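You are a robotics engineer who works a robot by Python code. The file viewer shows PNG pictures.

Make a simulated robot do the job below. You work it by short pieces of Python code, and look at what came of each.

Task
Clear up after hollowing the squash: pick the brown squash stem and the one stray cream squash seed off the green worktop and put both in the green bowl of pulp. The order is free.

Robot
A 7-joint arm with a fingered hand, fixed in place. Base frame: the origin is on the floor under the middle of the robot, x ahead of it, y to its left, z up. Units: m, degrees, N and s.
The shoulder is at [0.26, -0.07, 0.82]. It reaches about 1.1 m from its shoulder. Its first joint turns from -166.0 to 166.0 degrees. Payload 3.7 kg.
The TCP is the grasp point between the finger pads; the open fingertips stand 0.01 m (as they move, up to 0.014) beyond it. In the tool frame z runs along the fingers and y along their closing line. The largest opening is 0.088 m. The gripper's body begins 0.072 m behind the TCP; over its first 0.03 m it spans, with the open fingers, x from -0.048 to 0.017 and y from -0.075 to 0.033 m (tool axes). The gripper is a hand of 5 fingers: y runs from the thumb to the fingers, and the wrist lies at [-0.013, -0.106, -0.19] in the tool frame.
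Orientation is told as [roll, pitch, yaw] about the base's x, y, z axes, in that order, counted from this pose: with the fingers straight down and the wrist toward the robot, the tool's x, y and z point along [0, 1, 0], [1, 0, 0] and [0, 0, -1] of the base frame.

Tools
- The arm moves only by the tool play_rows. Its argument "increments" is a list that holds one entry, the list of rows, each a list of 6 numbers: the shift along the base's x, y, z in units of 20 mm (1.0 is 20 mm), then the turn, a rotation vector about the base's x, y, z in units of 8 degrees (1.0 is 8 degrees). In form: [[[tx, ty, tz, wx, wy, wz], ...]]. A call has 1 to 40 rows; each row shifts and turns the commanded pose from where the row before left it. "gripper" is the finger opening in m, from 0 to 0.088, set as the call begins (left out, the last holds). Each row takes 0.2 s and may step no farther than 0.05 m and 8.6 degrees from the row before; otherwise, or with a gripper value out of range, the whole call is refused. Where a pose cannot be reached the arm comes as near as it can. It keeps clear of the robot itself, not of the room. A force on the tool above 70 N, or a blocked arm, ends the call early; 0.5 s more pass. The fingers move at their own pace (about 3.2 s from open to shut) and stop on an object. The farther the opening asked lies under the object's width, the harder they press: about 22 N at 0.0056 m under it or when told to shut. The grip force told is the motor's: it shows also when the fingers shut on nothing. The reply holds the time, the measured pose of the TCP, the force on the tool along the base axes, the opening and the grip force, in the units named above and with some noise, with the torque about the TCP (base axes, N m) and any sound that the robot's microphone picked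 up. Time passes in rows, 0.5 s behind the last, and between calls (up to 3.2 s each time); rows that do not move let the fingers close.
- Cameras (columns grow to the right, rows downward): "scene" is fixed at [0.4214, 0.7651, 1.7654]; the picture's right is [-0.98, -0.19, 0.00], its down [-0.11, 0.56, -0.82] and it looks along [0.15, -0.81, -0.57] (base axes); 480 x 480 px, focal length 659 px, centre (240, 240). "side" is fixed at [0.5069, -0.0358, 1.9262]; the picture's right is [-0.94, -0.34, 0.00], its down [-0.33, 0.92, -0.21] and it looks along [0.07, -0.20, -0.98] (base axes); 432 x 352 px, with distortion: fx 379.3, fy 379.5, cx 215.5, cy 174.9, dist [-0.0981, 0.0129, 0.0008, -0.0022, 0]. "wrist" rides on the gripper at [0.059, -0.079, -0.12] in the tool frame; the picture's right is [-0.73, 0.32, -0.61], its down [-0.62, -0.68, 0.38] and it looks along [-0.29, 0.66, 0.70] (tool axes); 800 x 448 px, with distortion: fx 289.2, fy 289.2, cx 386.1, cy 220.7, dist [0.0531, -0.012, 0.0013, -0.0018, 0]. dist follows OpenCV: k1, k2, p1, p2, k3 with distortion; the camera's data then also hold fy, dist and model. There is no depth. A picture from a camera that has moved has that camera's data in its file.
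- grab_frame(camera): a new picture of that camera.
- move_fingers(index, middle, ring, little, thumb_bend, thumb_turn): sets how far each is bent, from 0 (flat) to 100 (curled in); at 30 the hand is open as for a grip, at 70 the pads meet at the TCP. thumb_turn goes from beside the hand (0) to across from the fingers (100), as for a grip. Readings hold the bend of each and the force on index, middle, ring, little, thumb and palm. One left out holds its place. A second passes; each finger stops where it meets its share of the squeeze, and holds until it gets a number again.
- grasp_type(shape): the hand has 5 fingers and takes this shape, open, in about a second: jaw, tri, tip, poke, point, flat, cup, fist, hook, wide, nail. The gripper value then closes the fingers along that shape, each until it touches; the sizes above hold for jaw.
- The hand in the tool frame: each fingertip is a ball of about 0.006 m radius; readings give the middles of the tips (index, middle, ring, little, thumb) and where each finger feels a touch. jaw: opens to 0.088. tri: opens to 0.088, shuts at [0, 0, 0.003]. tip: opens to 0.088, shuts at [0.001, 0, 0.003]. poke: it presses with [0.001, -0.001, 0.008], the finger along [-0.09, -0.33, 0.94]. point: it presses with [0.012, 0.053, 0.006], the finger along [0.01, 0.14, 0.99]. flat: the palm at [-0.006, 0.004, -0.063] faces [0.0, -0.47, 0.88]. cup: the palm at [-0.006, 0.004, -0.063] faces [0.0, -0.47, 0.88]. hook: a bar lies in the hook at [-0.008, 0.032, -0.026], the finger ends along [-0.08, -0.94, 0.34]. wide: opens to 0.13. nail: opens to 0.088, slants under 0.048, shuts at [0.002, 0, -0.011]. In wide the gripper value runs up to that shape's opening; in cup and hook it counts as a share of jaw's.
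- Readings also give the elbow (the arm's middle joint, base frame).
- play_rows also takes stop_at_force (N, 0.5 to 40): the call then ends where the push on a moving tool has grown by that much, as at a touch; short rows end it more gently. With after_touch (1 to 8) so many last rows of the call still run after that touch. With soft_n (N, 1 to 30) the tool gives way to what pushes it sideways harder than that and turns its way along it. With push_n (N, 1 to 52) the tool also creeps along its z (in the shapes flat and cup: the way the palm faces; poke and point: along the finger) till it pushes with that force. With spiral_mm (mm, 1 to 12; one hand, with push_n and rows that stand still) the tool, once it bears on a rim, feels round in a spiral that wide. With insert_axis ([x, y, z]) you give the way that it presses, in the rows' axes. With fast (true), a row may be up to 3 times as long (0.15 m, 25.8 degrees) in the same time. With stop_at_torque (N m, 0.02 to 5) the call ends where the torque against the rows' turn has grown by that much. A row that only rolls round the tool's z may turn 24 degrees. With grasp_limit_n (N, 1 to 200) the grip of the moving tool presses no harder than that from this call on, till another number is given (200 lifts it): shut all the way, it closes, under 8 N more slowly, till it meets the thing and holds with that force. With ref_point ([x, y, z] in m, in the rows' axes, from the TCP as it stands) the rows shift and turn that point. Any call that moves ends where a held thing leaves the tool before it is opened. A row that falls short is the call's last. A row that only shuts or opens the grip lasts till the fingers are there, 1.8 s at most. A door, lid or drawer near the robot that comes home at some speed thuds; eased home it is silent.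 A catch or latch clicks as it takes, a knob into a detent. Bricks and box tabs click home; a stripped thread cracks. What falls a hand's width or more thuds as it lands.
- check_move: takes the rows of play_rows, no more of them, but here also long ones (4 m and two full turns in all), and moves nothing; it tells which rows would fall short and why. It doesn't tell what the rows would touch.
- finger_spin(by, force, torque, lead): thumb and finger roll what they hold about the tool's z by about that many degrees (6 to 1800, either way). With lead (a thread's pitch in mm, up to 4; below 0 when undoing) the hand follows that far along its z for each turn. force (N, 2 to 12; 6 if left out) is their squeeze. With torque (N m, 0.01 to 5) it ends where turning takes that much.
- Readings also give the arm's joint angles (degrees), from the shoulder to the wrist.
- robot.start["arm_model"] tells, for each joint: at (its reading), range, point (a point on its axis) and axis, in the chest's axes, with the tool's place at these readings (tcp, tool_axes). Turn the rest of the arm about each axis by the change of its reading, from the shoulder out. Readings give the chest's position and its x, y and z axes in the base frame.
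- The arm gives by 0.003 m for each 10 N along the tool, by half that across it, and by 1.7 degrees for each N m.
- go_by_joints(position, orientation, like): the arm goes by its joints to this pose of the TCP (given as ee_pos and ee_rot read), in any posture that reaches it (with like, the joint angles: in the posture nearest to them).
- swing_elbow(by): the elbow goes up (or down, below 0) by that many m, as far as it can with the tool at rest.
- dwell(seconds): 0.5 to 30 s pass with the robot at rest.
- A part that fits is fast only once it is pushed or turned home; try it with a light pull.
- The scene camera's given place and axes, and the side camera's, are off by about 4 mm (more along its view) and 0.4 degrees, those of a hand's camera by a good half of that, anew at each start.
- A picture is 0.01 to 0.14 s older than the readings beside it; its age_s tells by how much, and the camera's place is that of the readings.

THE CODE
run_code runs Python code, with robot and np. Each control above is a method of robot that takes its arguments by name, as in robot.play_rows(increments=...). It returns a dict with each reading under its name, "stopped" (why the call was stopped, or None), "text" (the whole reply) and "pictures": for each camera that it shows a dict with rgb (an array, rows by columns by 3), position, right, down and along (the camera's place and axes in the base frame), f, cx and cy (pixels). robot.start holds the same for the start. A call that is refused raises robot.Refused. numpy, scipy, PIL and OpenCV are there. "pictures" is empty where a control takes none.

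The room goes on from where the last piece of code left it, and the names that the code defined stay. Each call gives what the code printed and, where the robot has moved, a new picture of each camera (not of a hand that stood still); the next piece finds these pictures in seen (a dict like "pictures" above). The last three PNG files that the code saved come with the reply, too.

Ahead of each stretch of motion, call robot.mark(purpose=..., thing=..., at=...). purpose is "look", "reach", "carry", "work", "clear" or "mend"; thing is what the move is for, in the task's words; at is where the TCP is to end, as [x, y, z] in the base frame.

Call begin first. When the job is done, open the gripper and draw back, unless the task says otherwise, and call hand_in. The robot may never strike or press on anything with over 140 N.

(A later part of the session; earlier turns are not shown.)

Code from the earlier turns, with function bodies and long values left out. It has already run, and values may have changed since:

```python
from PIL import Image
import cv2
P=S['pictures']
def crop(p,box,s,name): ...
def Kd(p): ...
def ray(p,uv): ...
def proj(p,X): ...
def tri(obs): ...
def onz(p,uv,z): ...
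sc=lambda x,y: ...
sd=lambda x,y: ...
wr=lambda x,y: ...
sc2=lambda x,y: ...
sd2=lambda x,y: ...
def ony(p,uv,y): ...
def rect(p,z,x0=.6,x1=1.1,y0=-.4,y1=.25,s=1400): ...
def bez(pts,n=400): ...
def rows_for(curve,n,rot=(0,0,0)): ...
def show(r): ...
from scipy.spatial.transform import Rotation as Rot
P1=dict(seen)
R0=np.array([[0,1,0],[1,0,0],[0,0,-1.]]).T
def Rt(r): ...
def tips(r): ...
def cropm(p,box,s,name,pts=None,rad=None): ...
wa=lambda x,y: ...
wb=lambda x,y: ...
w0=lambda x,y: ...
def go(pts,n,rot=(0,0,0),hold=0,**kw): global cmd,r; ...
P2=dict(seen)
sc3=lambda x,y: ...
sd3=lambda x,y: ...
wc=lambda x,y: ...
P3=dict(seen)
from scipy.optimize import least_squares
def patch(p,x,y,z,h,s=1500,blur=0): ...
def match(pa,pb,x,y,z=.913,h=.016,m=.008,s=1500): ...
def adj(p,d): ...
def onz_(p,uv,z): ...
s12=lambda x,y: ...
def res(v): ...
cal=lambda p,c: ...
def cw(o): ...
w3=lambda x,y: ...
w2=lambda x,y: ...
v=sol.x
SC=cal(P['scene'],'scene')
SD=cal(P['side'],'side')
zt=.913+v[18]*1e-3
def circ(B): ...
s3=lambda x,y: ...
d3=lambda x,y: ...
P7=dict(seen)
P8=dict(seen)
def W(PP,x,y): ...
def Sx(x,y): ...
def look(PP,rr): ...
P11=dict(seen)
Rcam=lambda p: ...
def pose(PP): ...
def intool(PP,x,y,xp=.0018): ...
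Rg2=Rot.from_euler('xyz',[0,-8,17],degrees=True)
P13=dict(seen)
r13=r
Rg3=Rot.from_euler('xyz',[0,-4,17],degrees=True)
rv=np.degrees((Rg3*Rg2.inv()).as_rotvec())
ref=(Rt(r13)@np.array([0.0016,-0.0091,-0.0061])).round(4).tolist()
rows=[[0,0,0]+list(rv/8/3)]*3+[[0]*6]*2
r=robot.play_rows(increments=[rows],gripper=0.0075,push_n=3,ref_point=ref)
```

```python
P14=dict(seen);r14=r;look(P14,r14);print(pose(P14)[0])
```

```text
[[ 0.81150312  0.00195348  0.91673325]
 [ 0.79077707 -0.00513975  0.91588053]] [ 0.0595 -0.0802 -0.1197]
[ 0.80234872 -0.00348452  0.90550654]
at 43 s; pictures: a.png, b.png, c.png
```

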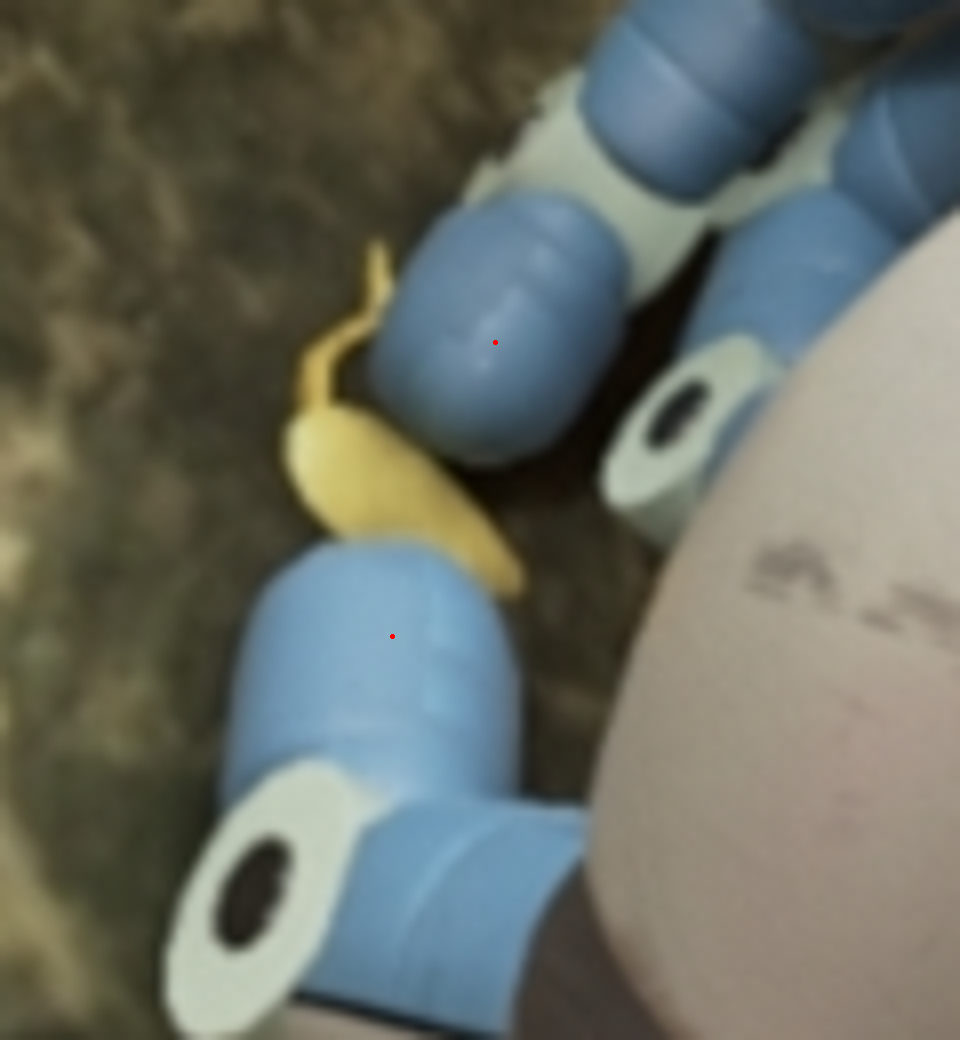

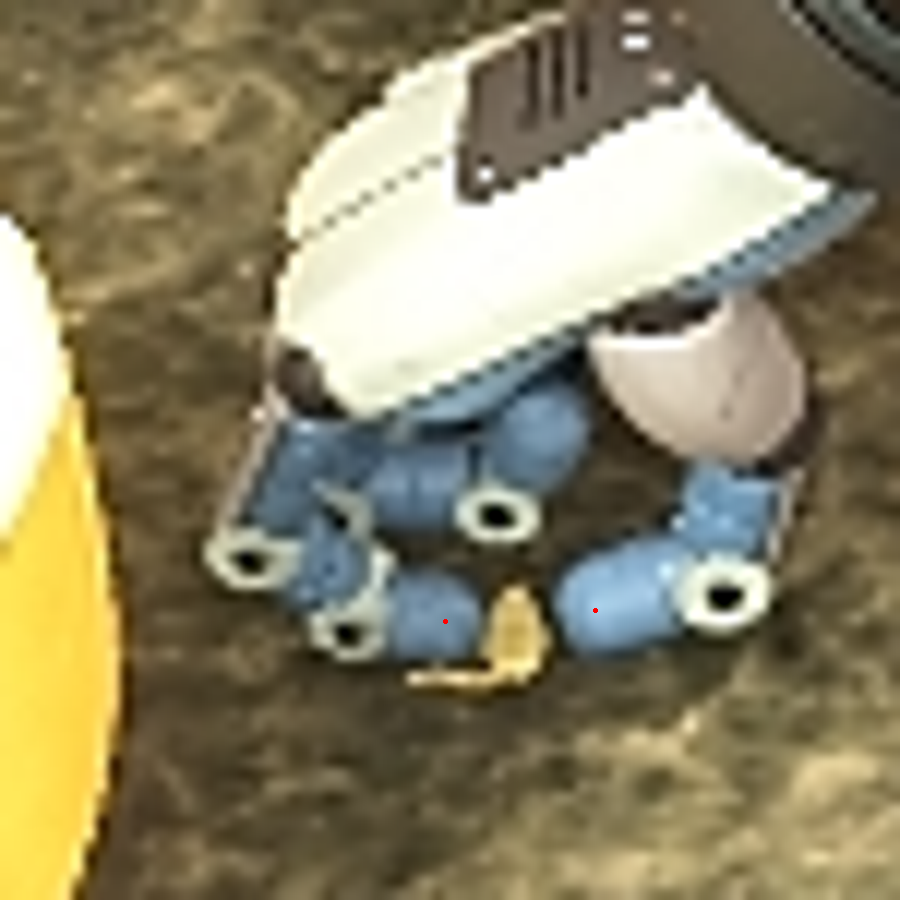

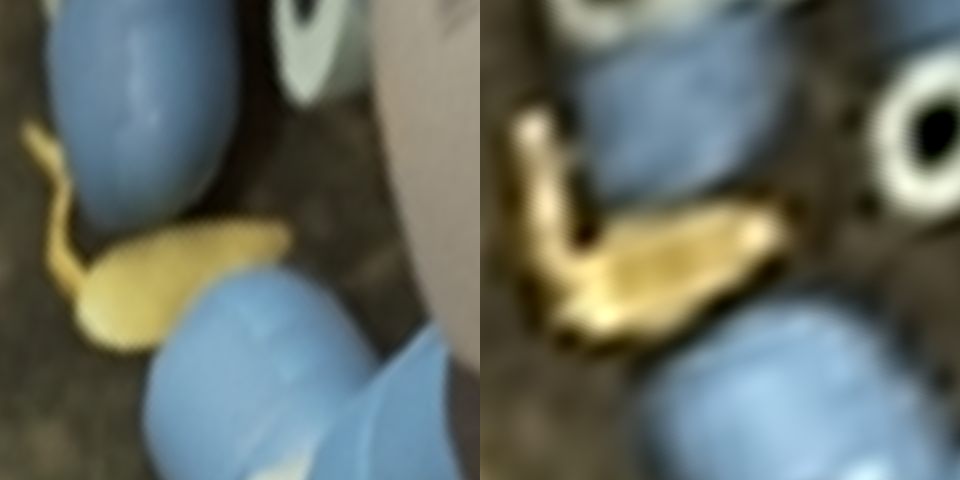

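```python
Rg4=Rot.from_euler('xyz',[0,-1.2,17],degrees=True)
rv=np.degrees((Rg4*Rg3.inv()).as_rotvec())
ref=(Rt(r14)@np.array([0.0016,-0.012,-0.0052])).round(4).tolist()
rows=[[0,0,0]+list(rv/8/2)]*2+[[0]*6]*1
r=robot.play_rows(increments=[rows],push_n=3,ref_point=ref);show(r)
ff=r['finger forces']
if ff[0]>0.4 and ff[4]>0.4:
    r=robot.play_rows(increments=[[[0]*6]*3],gripper=0.003,push_n=2.5);show(r)
```

```text
t: 44.4
ee_pos: [0.8032, -0.0031, 0.9057]
ee_rot: [-0.1, -1.2, 16.8]
ft_force: [-1.1, -0.9, 3.9]
ft_torque: [0.01, 0.0, -0.01]
width: 0.0082
finger_force: 0.0
shape: nail
bend: [73.0, 93.0, 95.0, 96.0, 50.0, 100.0]
finger forces: [0.7, 0.0, 0.0, 0.0, 2.7, 0.1]
fingertips: [[0.0024, 0.0099, -0.0104], [-0.007, -0.0027, -0.0404], [-0.0213, -0.0058, -0.0474], [-0.0309, -0.0067, -0.0521], [0.0015, -0.0111, -0.011]]
touch: [[0.0066, 0.0075, -0.0035], -, -, -, [0.0, -0.0089, -0.0032]]
joint angles: [-11.8, 3.5, -9.2, 119.3, 25.7, 21.6, -35.2]
elbow: [0.3273, -0.0632, 1.2832]
joints allow a turn about the tool's z of: [0.0, -200.0]
chest position: [0.2609, -0.0013, 0.82]
chest axes: [[1.0, 0.0, -0.0009], [0.0, 1.0, 0.0003], [0.0009, -0.0003, 1.0]]
t: 45.5
ee_pos: [0.8022, -0.0036, 0.9052]
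ee_rot: [-0.1, -1.2, 16.8]
ft_force: [0.6, 0.4, 2.1]
mean force: [0.27, 0.12, 1.44]
ft_torque: [0.0, 0.02, 0.01]
width: 0.0031
finger_force: 3.7
shape: nail
bend: [76.0, 96.0, 98.0, 98.0, 52.0, 100.0]
finger forces: [2.6, 0.1, 0.0, 0.0, 0.0, 0.0]
fingertips: [[0.0033, 0.0054, -0.0113], [-0.0074, -0.0023, -0.0431], [-0.0202, -0.0048, -0.0501], [-0.0298, -0.0064, -0.0552], [0.0018, -0.0068, -0.0126]]
touch: [[0.006, 0.0005, -0.0088], -, -, -, -]
joint angles: [-11.7, 3.6, -9.2, 119.4, 26.0, 21.5, -35.4]
elbow: [0.3273, -0.0632, 1.2832]
joints allow a turn about the tool's z of: [0.0, -200.0]
chest position: [0.261, -0.0012, 0.82]
chest axes: [[1.0, 0.0, -0.001], [0.0, 1.0, 0.0003], [0.001, -0.0003, 1.0]]
at 46 s; pictures: scene, wrist, side
```

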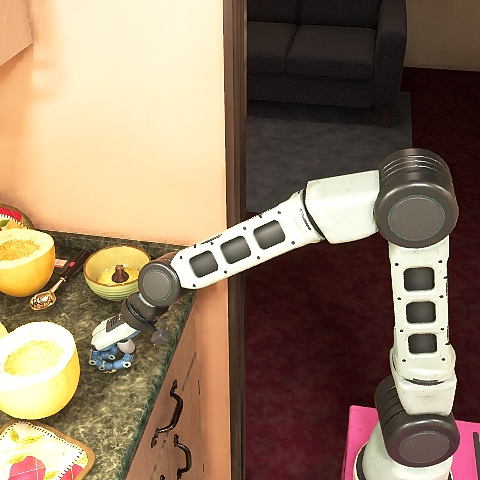

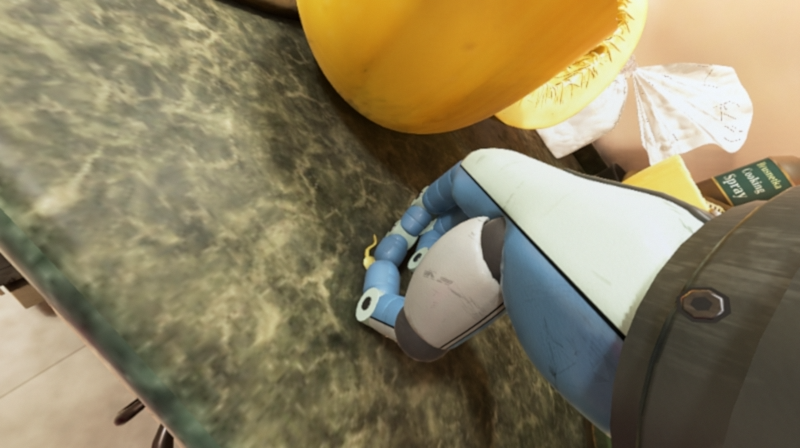

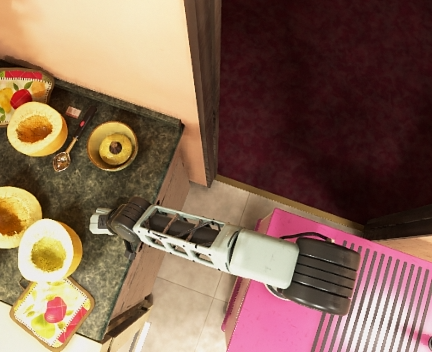

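```python
P15=dict(seen);r15=r;look(P15,r15);print(pose(P15)[0])
```

```text
[[ 0.80618245  0.0010701   0.91660484]
 [ 0.79491249 -0.00389701  0.91765167]] [ 0.058  -0.0794 -0.1184]
[ 0.80277423 -0.00427687  0.90387293]
at 46 s; pictures: a.png, b.png, c.png
```

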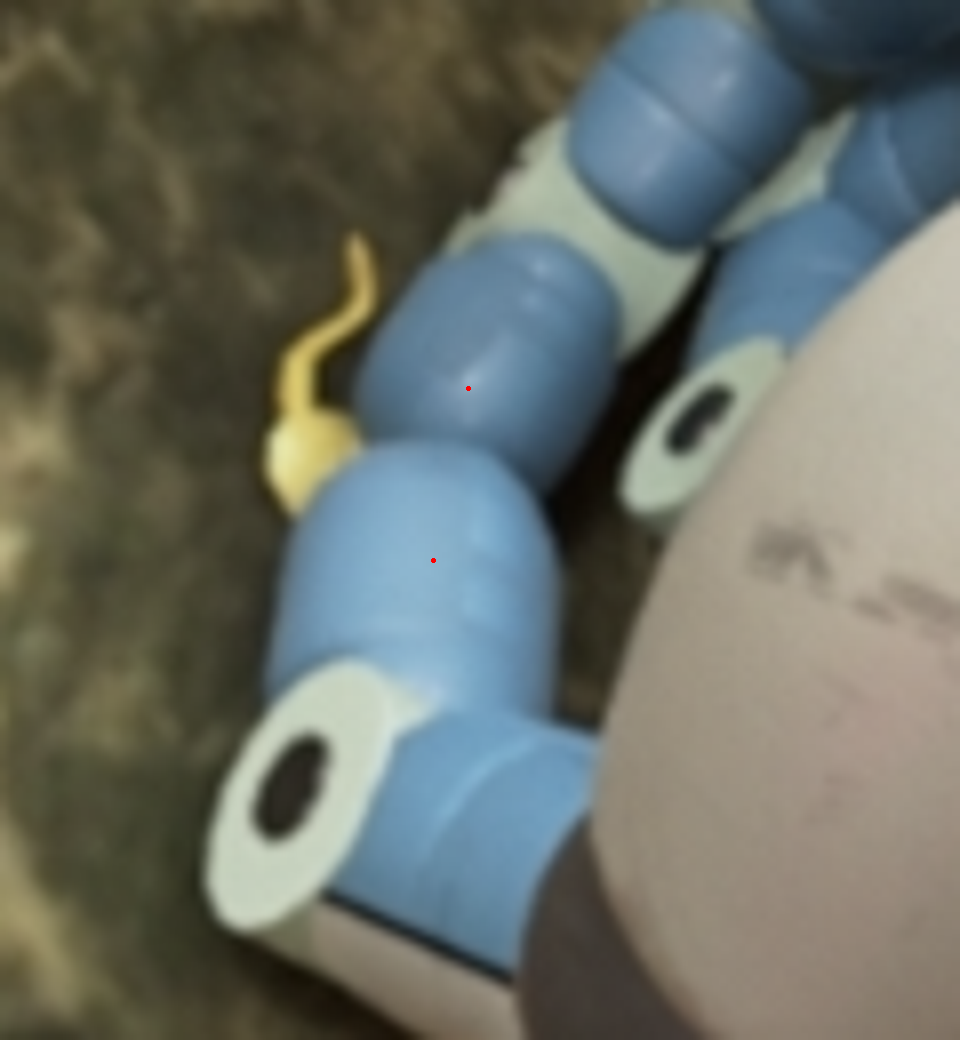

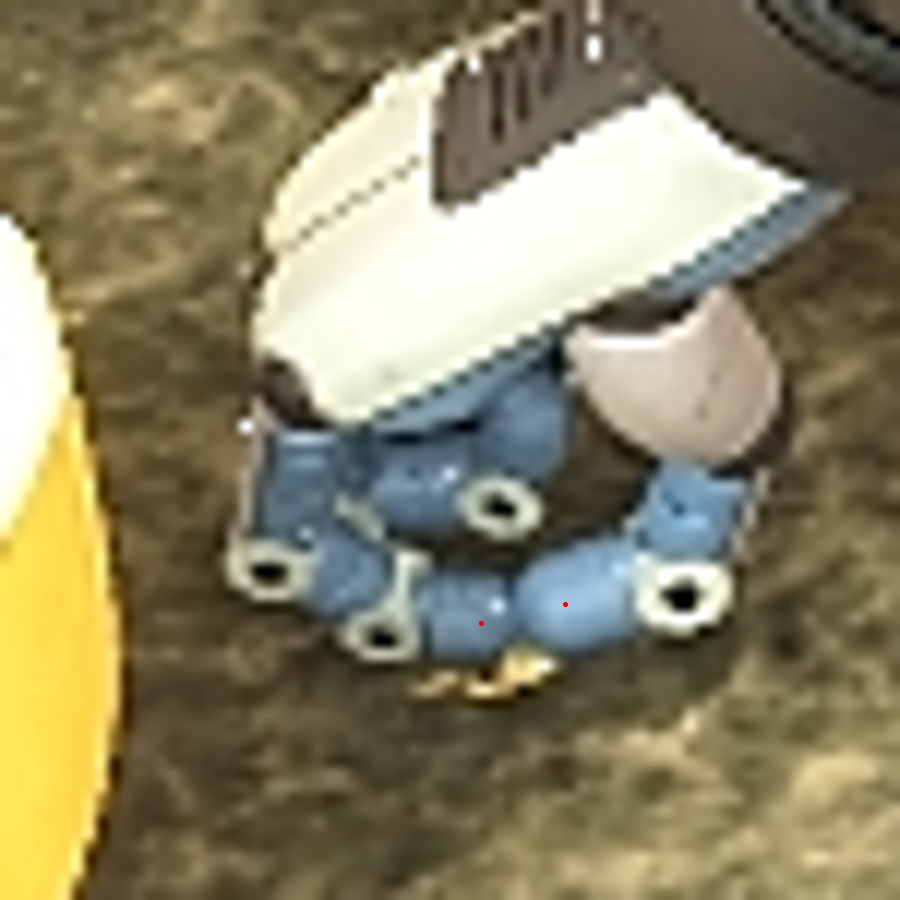

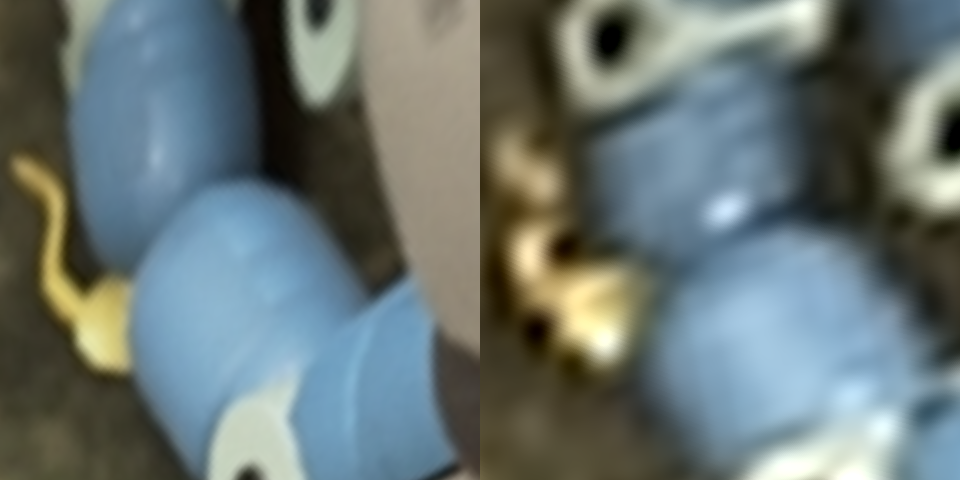

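```python
robot.mark(purpose="carry",thing="cream squash seed",at=[0.803,-0.004,0.914])
cmd=np.array([0.8028,-0.0040,0.9035])
go([cmd+[0,0,0.010]],4)
```

```text
t: 46.5
ee_pos: [0.8021, -0.0037, 0.9122]
ee_rot: [-0.1, -1.2, 16.8]
ft_force: [-0.4, -0.3, 0.3]
ft_torque: [-0.04, -0.01, -0.01]
width: 0.0023
finger_force: 0.1
shape: nail
bend: [74.0, 93.0, 95.0, 97.0, 52.0, 100.0]
finger forces: [0.0, 0.1, 0.0, 0.1, 0.1, 0.0]
fingertips: [[0.0028, 0.007, -0.0097], [-0.0064, -0.0031, -0.0397], [-0.0197, -0.0058, -0.0471], [-0.0304, -0.0071, -0.0525], [0.0023, -0.0082, -0.0112]]
joint angles: [-12.0, 3.1, -9.3, 118.8, 24.4, 22.4, -33.7]
elbow: [0.3232, -0.0619, 1.2834]
joints allow a turn about the tool's z of: [0.0, -200.0]
chest position: [0.261, -0.0012, 0.82]
chest axes: [[1.0, 0.0, -0.001], [0.0, 1.0, 0.0003], [0.001, -0.0003, 1.0]]
stopped in row 4: the held thing left the tool; the commanded pose is now the measured one
at 46 s; pictures: scene, wrist, side
```

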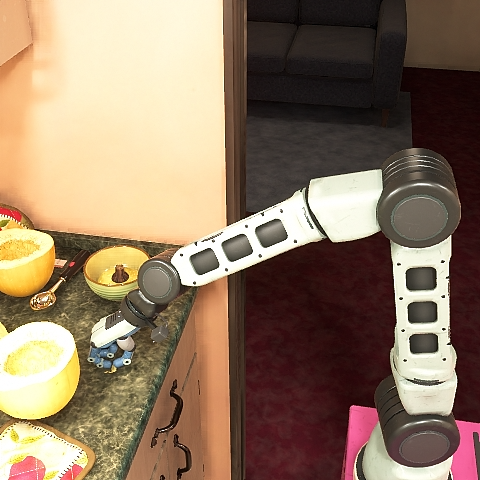

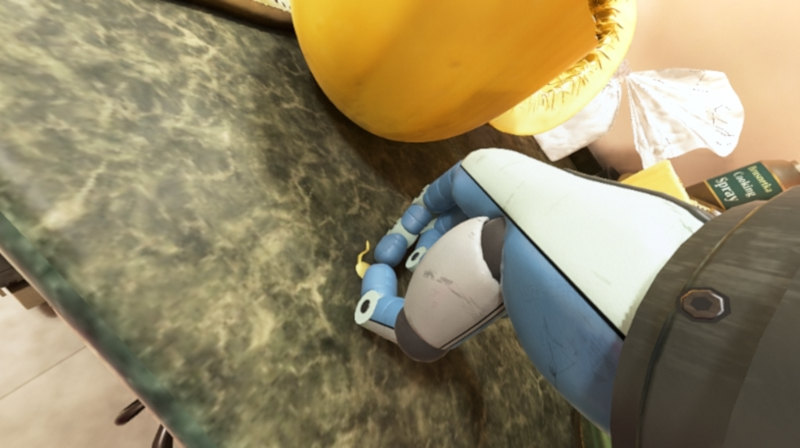

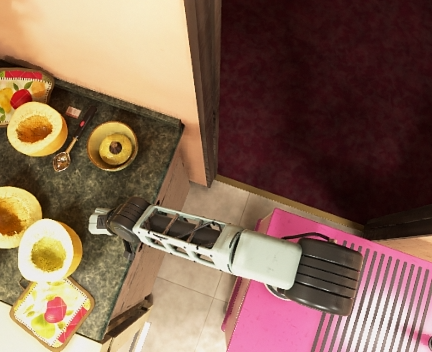

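```python
P16=dict(seen);r16=r;look(P16,r16);print(pose(P16)[0])
```

```text
[[ 0.80779121  0.00096079  0.92203957]
 [ 0.79335682 -0.00391677  0.92322179]] [ 0.0593 -0.0797 -0.1214]
[ 0.8018586  -0.00336801  0.91380497]
at 46 s; pictures: a.png, b.png, c.png
```

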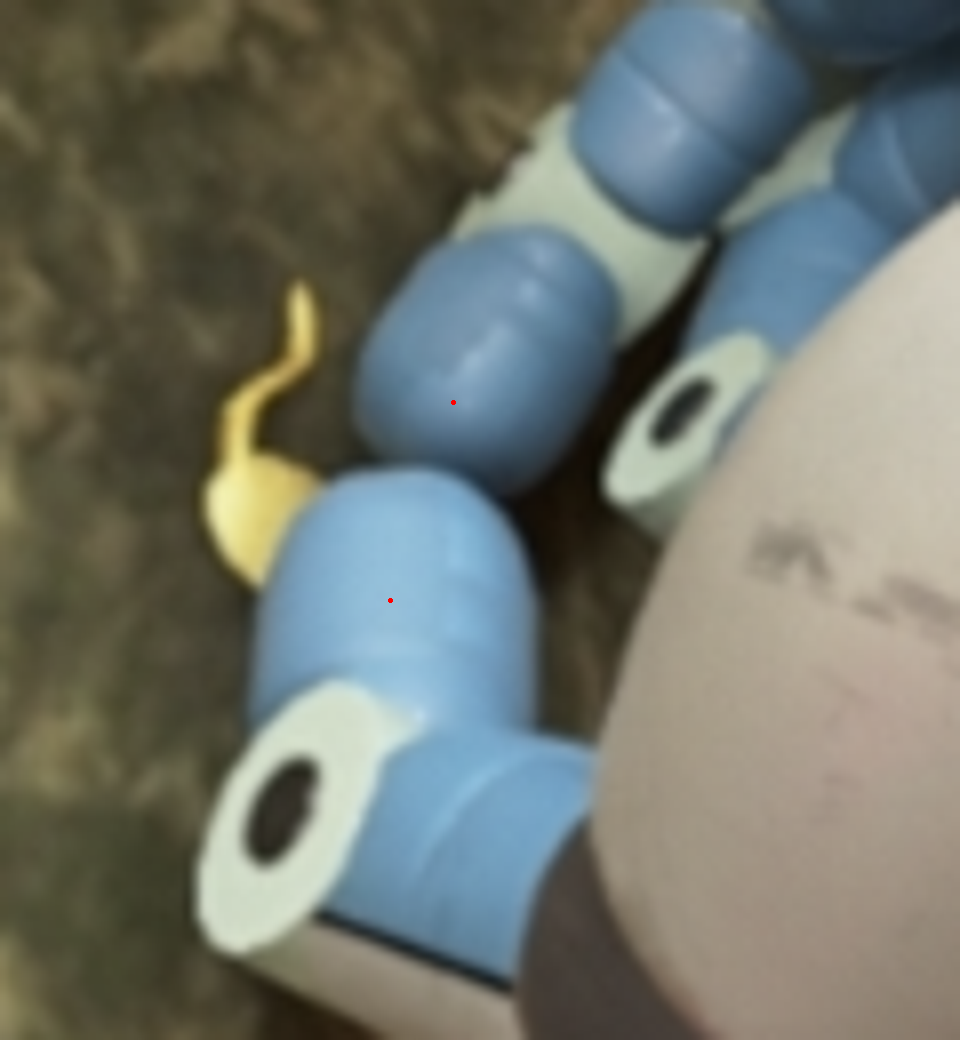

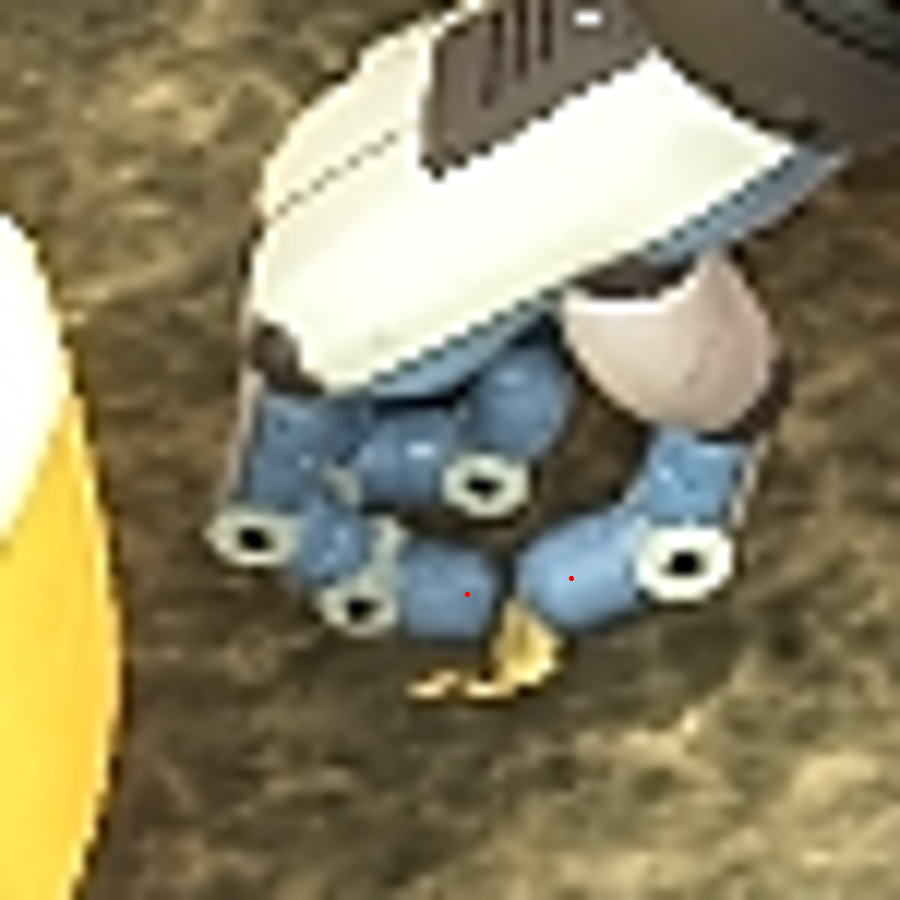

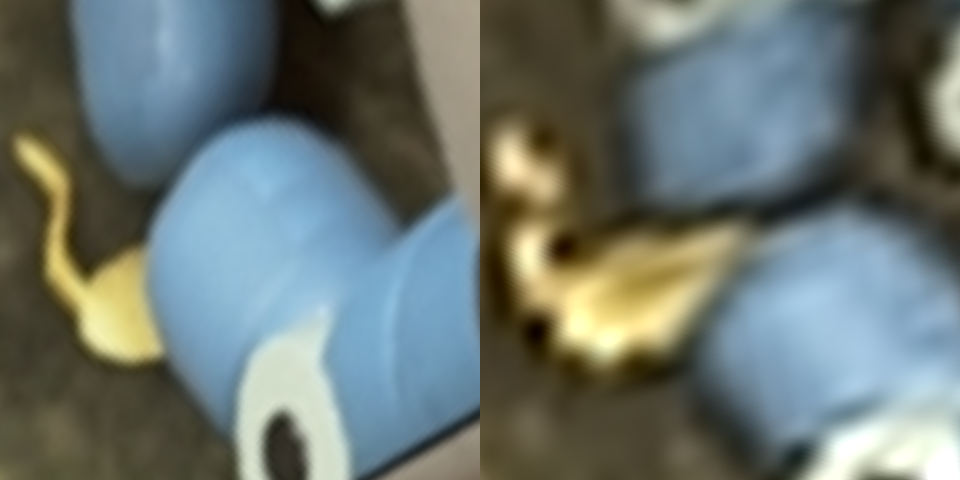

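```python
REF=cal(P2['wrist'],'wrist');REF2=cal(P3['wrist'],'wrist');REF2['position']=REF2['position']+(v[28:31]-v[25:28])*1e-3
def refine(PP):
    p=cal(PP['wrist'],'wrist')
    for it in range(2):
        X=[];U=[]
        for x in np.arange(.73,.90,.008):
            for y in np.arange(-.06,.10,.008):
                if np.hypot(x-.808,y+.003)<.022 or np.hypot(x-.787,y+.095)<.045: continue
                uv=match(REF2,p,x,y,z=zt,h=.008,m=.004,s=2500)
                if uv is not None: X.append([x,y,zt]);U.append(uv)
        X=np.array(X);U=np.array(U)
        s_=least_squares(lambda d:np.r_[((proj(adj(p,d),X)-U)/.15).ravel(),d[3:]/.2],np.zeros(6),loss='cauchy');p=adj(p,s_.x)
    return p,len(X),np.median(np.abs(s_.fun))*.15
c0=cal(P8['wrist'],'wrist');p_,R_=pose(P8);offc=(c0['position']-p_)@R_;Rcc=R_.T@Rcam(c0).T
def posec(c):
    R=Rcam(c).T@Rcc.T;return c['position']-R@offc,R
RC={}
for n in range(8,17):
    PP=globals()['P%d'%n];rr=globals()['r%d'%n];c,k,e=refine(PP);RC[n]=c;p,R=posec(c)
    print(n,k,round(e,2),p.round(4),Rot.from_matrix(R@R0.T).as_euler('xyz',degrees=True).round(2),rr['ee_pos'])
Image.fromarray(np.vstack([np.hstack([rect(RC[n],.9112,.785,.825,-.022,.018,10000) for n in ns]) for ns in ((8,9,10,11),(13,14,15,16))])).save('a.png')
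```

```text
8 170 0.16 [ 0.8112 -0.0079  0.9078] [ 0.14 -0.04  5.29] [0.8113, -0.0063, 0.9079]
9 174 0.18 [ 0.811  -0.0092  0.9043] [ 0.14 -0.09  5.21] [0.8112, -0.0077, 0.9049]
10 180 0.15 [ 0.8106 -0.008   0.9108] [ 0.07 -0.03  5.3 ] [0.8101, -0.0078, 0.9108]
11 155 0.15 [ 0.8037 -0.0025  0.9113] [-0.04 -2.08 16.33] [0.8031, -0.0014, 0.9109]
12 153 0.15 [ 0.8035 -0.0053  0.9059] [-0.21 -8.11 16.9 ] [0.8041, -0.0041, 0.9065]
13 152 0.15 [ 0.8039 -0.0049  0.9054] [-0.16 -8.14 16.85] [0.8037, -0.004, 0.9054]
14 155 0.17 [ 0.8031 -0.0047  0.9056] [-0.02 -3.9  16.83] [0.8034, -0.003, 0.9057]
15 162 0.19 [ 0.8031 -0.0051  0.9044] [-0.03 -1.35 16.88] [0.8022, -0.0036, 0.9052]
16 166 0.15 [ 0.8028 -0.0042  0.9123] [-0.05 -1.37 16.89] [0.8021, -0.0037, 0.9122]
at 46 s; pictures: a.png
```

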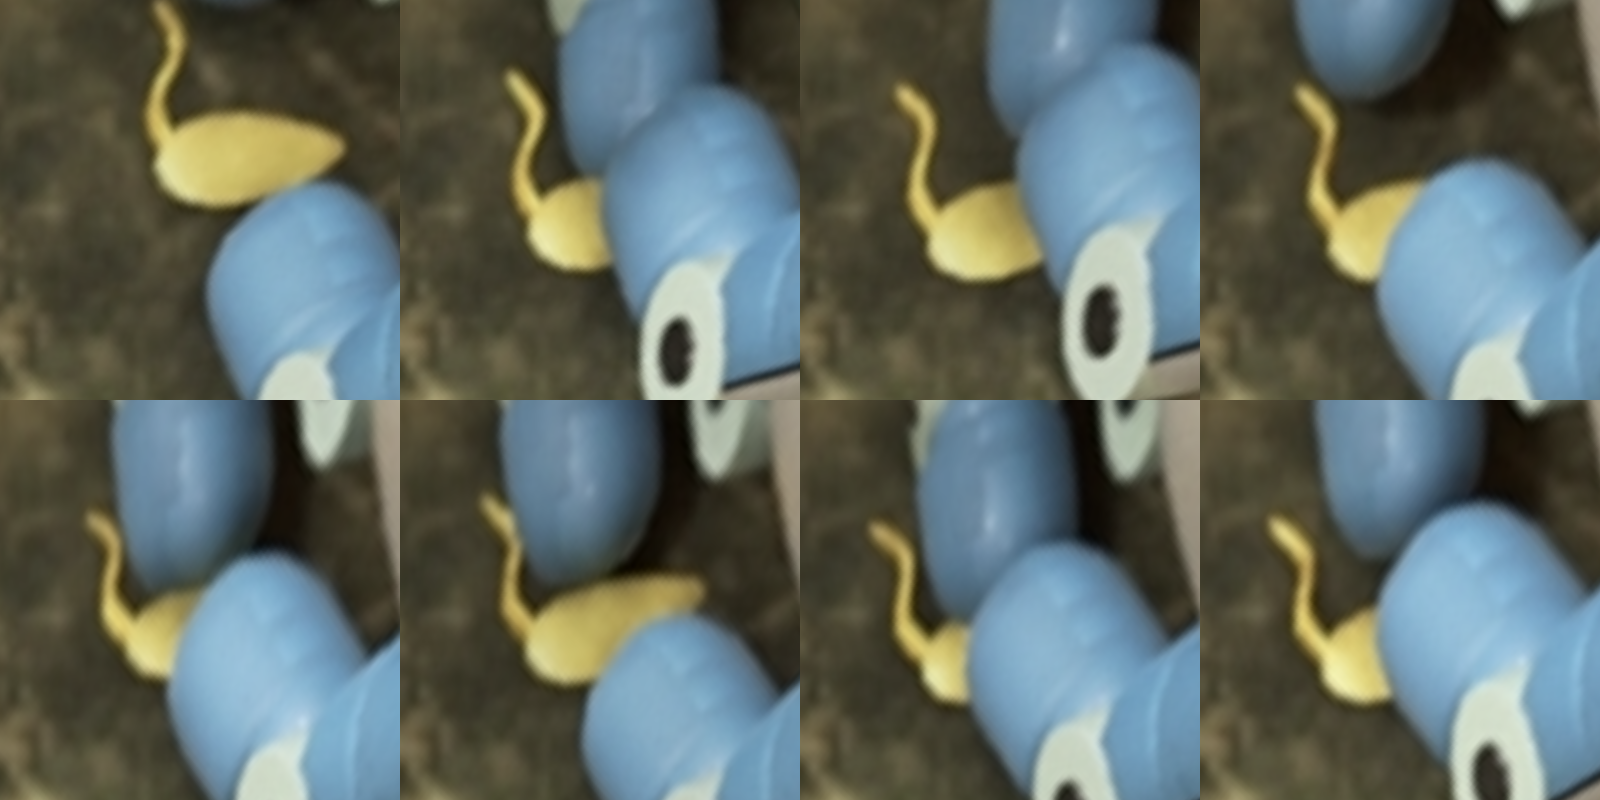

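```python
for n in (1,2,3,4,5,7):
    RC[n]=refine(globals()['P%d'%n])[0]
def seedmask(c,z):
    im=rect(c,z,.795,.83,-.022,.013,12000).astype(float)
    g=(im[...,0]+im[...,1])/2
    thr=(np.median(g)+np.percentile(g,95))/2
    m=(g>thr).astype(np.uint8);m=cv2.morphologyEx(m,cv2.MORPH_OPEN,cv2.getStructuringElement(cv2.MORPH_ELLIPSE,(29,29)))
    return m
for z in np.arange(0.0005,0.0031,0.0005):
    o=[]
    for n in (1,3,4,5,8):
        m=seedmask(RC[n],zt+z);ii,jj=np.nonzero(m);o.append([ii.mean(),jj.mean(),ii.max()-ii.min(),jj.max()-jj.min(),jj.max()])
    o=np.array(o)/12;print(round(z,4),o[:,:2].std(0).round(3),o[:,4].std().round(3))
print(o.round(2))
cropm(P1['wrist'],(0,230,330,448),4,'a.png')
cropm(P['wrist'],(250,80,340,160),10,'b.png')
cropm(P['scene'],(165,235,225,310),12,'c.png')
```

```text
0.0005 [1.66 1.19] 2.293
0.001 [1.529 1.091] 2.267
0.0015 [1.389 0.985] 2.243
0.002 [1.256 0.901] 2.209
0.0025 [1.116 0.805] 2.184
0.003 [1.01  0.694] 2.151
[[21.34 19.73  9.17 18.33 29.58]
 [21.39 19.56  9.08 18.25 29.42]
 [22.02 19.75  9.08 18.25 29.58]
 [21.6  19.78  9.08 18.25 29.58]
 [24.04 21.43 34.92 24.92 34.92]]
at 46 s; pictures: a.png, b.png, c.png
```

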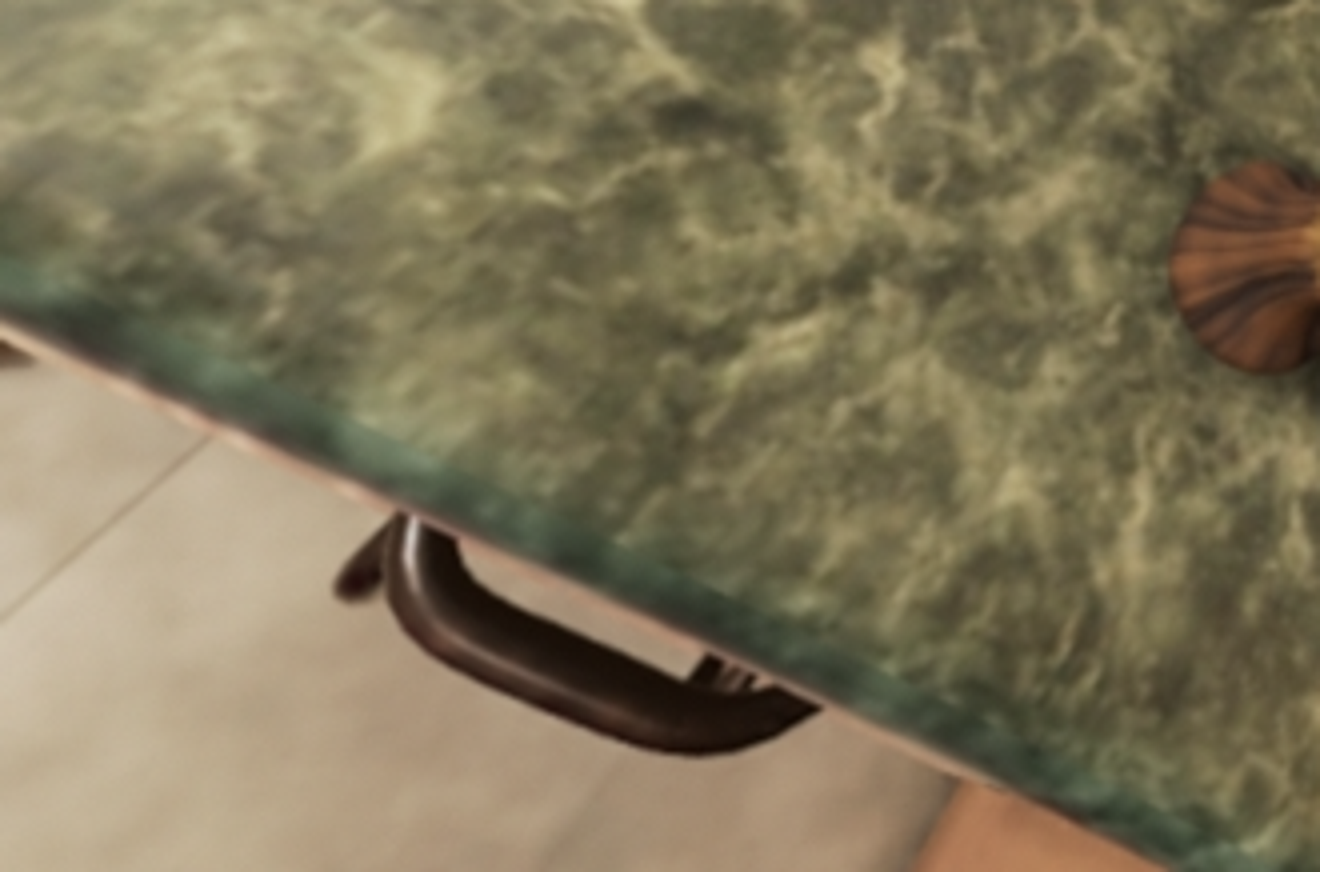

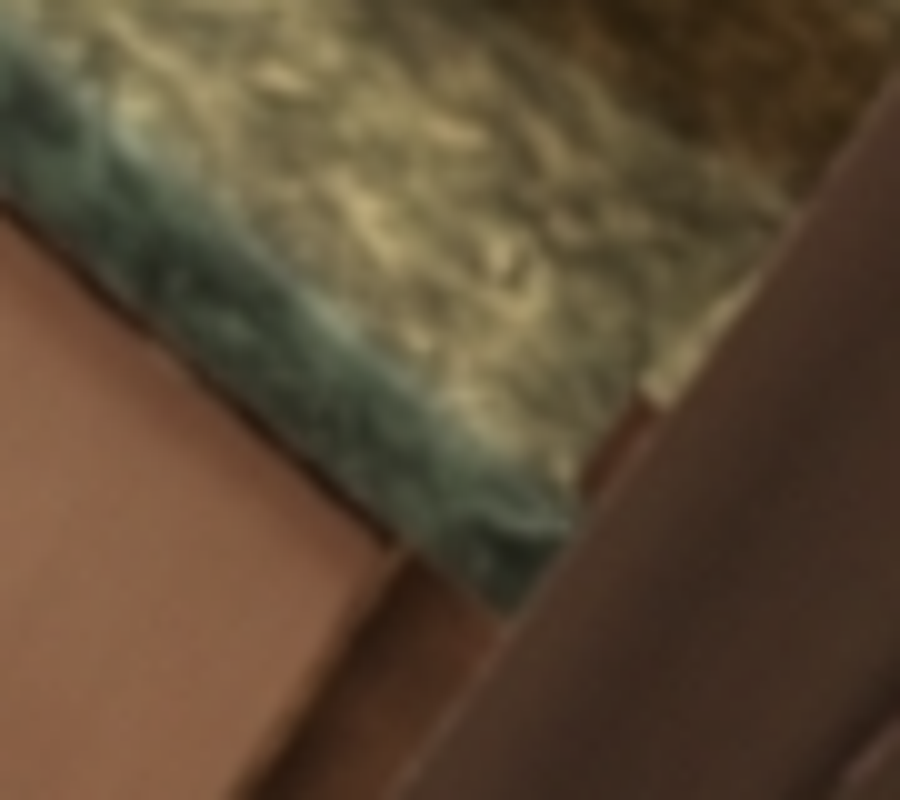

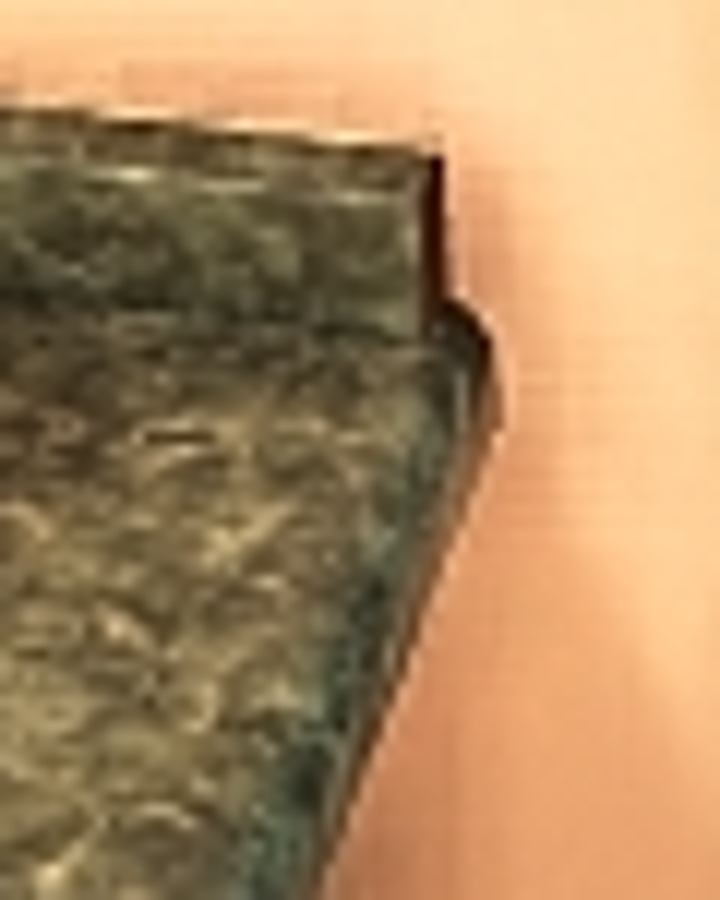

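```python
def seedmask(c,z,box=(.795,.83,-.022,.013)):
    im=rect(c,z,*box,12000).astype(float)
    g=(im[...,0]+im[...,1])/2; g[im[...,2]>im[...,0]]=np.median(g)
    thr=(np.median(g)+np.percentile(g,95))/2
    m=(g>thr).astype(np.uint8);m=cv2.morphologyEx(m,cv2.MORPH_OPEN,cv2.getStructuringElement(cv2.MORPH_ELLIPSE,(29,29)))
    n,lab,st,_=cv2.connectedComponentsWithStats(m);return lab==1+st[1:,4].argmax()
for z in np.arange(0.0005,0.0031,0.0005):
    o=[]
    for n in (1,2,3,4,5,8):
        m=seedmask(RC[n],zt+z);ii,jj=np.nonzero(m);o.append([ii.mean(),jj.mean(),ii.max()-ii.min(),jj.max()-jj.min(),jj.max(),ii.min(),ii.max()])
    o=np.array(o)/12;print(round(z,4),o[:,:2].std(0).round(3),o[:,4:].std(0).round(3))
    if abs(z-.0015)<1e-5:print(o.round(2))
def enh(p,box,s):
    a=np.asarray(p['rgb']).astype(np.uint8)[box[1]:box[3],box[0]:box[2]]
    a=cv2.resize(a,None,fx=s,fy=s,interpolation=cv2.INTER_LANCZOS4);return (255*(a/255.)**.7).astype(np.uint8)
Image.fromarray(np.hstack([enh(PP['wrist'],(370,215,420,270),11) for PP in (P7,P11,P14)])).save('a.png')
Image.fromarray(np.hstack([enh(P['scene'],(360,100,395,135),18),enh(P['scene'],(408,100,443,135),18)])).save('b.png')
Image.fromarray(np.hstack([enh(P['side'],(325,55,360,90),18),enh(P['wrist'],(295,345,365,415),9)])).save('c.png')
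```

```text
0.0005 [0.12  0.125] [0.118 0.105 0.101]
0.001 [0.12  0.124] [0.089 0.124 0.122]
0.0015 [0.134 0.215] [0.184 0.115 0.131]
[[20.54 19.5   9.25 18.42 29.42 16.08 25.33]
 [20.6  19.61  9.25 18.42 29.5  16.17 25.42]
 [20.56 19.33  9.17 18.42 29.25 16.17 25.33]
 [20.89 19.33  9.25 18.42 29.25 16.42 25.67]
 [20.48 19.42  9.17 18.5  29.33 16.08 25.25]
 [20.68 18.92  9.17 18.42 28.92 16.25 25.42]]
0.002 [0.158 0.315] [0.299 0.148 0.15 ]
0.0025 [0.19  0.422] [0.404 0.189 0.197]
0.003 [0.227 0.544] [0.527 0.252 0.228]
at 46 s; pictures: a.png, b.png, c.png
```

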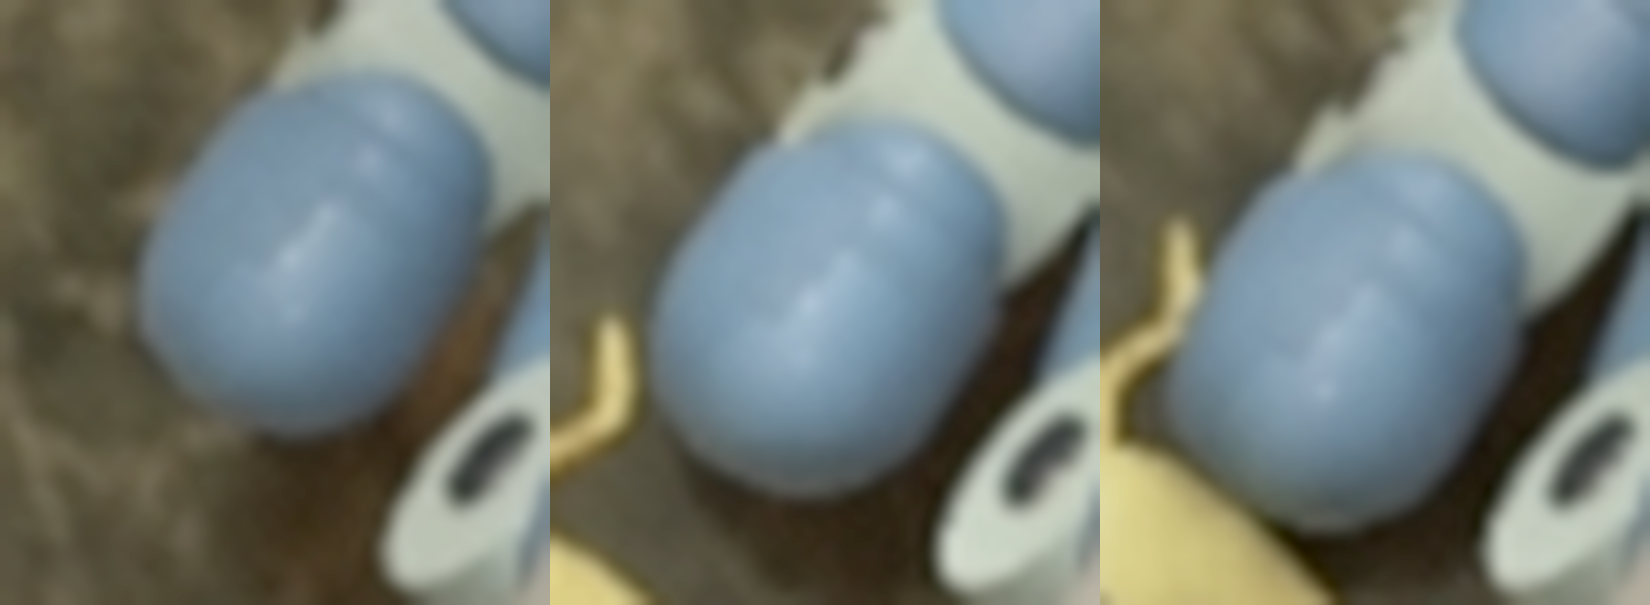

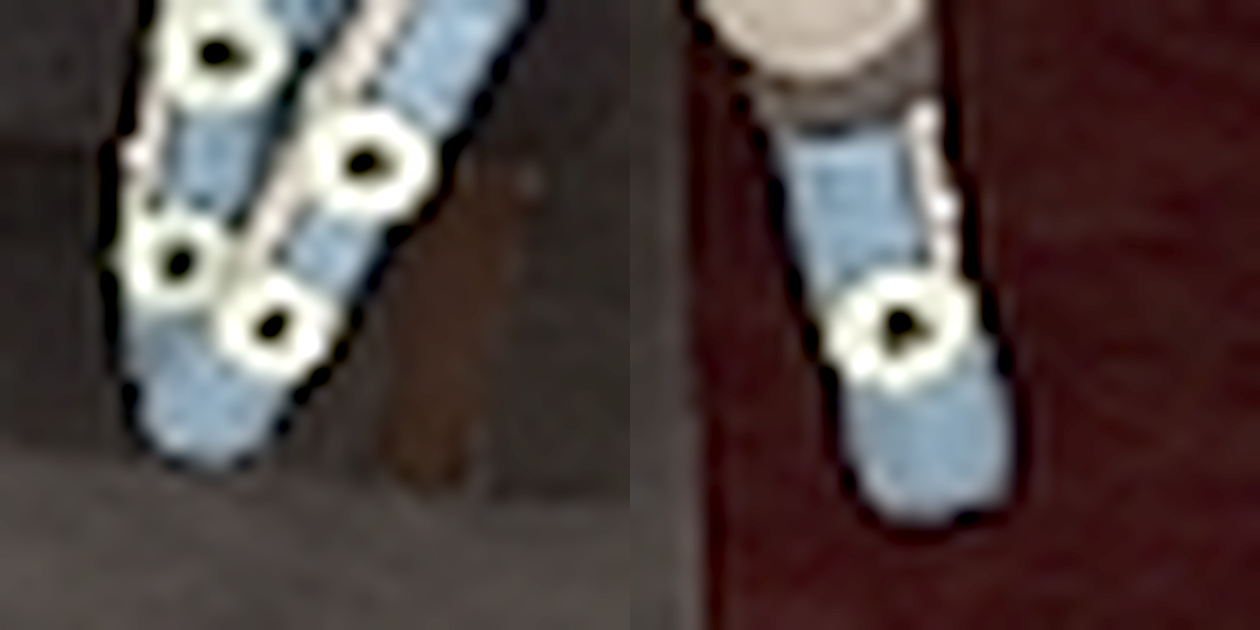

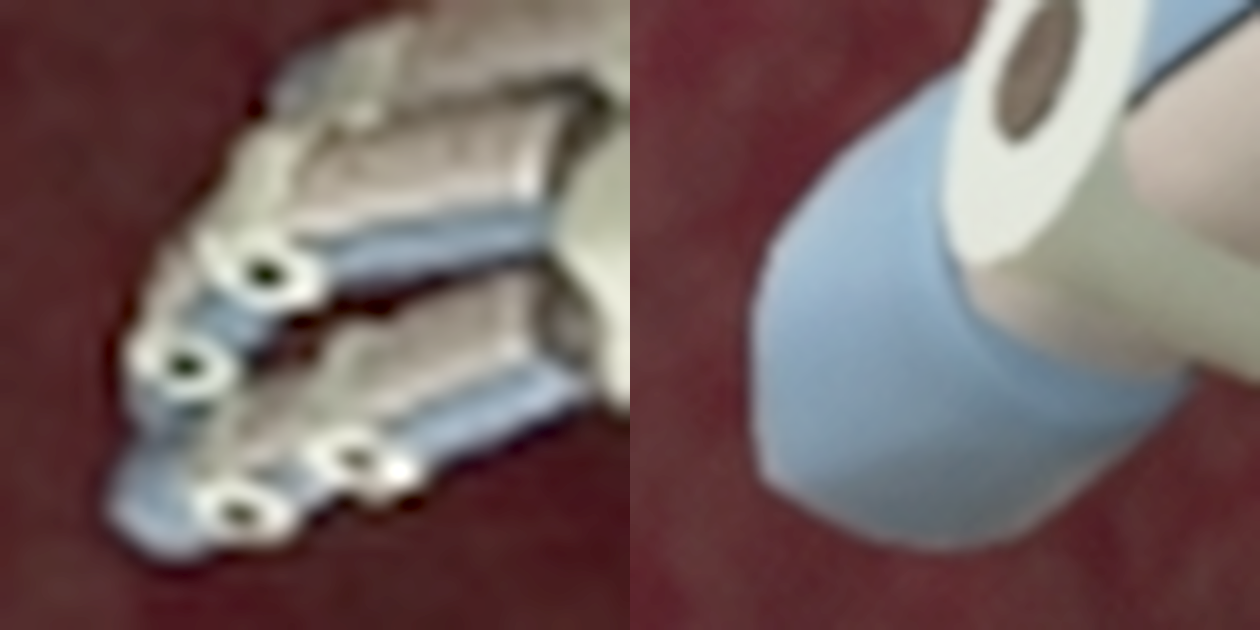

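```python
Rg5=Rot.from_euler('xyz',[-28,-4,26],degrees=True);R5=Rg5.as_matrix()@R0
pin=np.array([0.006,-0.0005,-0.005]);aim=np.array([0.8016,-0.0008,zt+0.005])
tcp5=aim-R5@pin;print(tcp5)
hpt=np.array([[.015,.044,-.038],[.018,.04,-.06],[.02,.033,-.086],[.02,.02,-.109],[.02,0,-.1],[.012,.03,-.02],[.03,-.03,-.15],[.04,-.07,-.19],[.075,-.06,-.12]])
hp=hpt@R5.T+tcp5;print(hp.round(3))
cropm(SD,(15,205,145,290),8,'a.png',hp)
cropm(SC,(0,290,180,430),6,'b.png',hp)
# check the assumed hand outline on the present pose
cropm(cal(P16['scene'],'scene'),(70,270,190,390),8,'c.png',hpt@Rt(r16).T+np.array(r16['ee_pos']))
Rc=Rot.from_euler('xyz',r16['ee_rot'],degrees=True);rv=np.degrees((Rg5*Rc.inv()).as_rotvec())
cmd=np.array([0.8026,-0.0031,0.9123])
print(robot.check_move(increments=[rows_for(bez([cmd,tcp5]),9,rv)])['text'])
```

```text
[ 0.80549985 -0.00740381  0.91305516]
[[0.83  0.039 0.943]
 [0.819 0.048 0.96 ]
 [0.805 0.057 0.982]
 [0.788 0.061 1.001]
 [0.772 0.048 0.992]
 [0.823 0.023 0.927]
 [0.729 0.063 1.029]
 [0.679 0.069 1.057]
 [0.694 0.074 0.979]]
every row is in reach
fingertips at the last pose, as now bent (base frame): [[0.808, 0.002, 0.921], [0.795, 0.001, 0.951], [0.795, -0.008, 0.963], [0.796, -0.015, 0.974], [0.795, -0.005, 0.921]]
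at 46 s; pictures: scene, wrist, side, a.png, b.png, c.png
```

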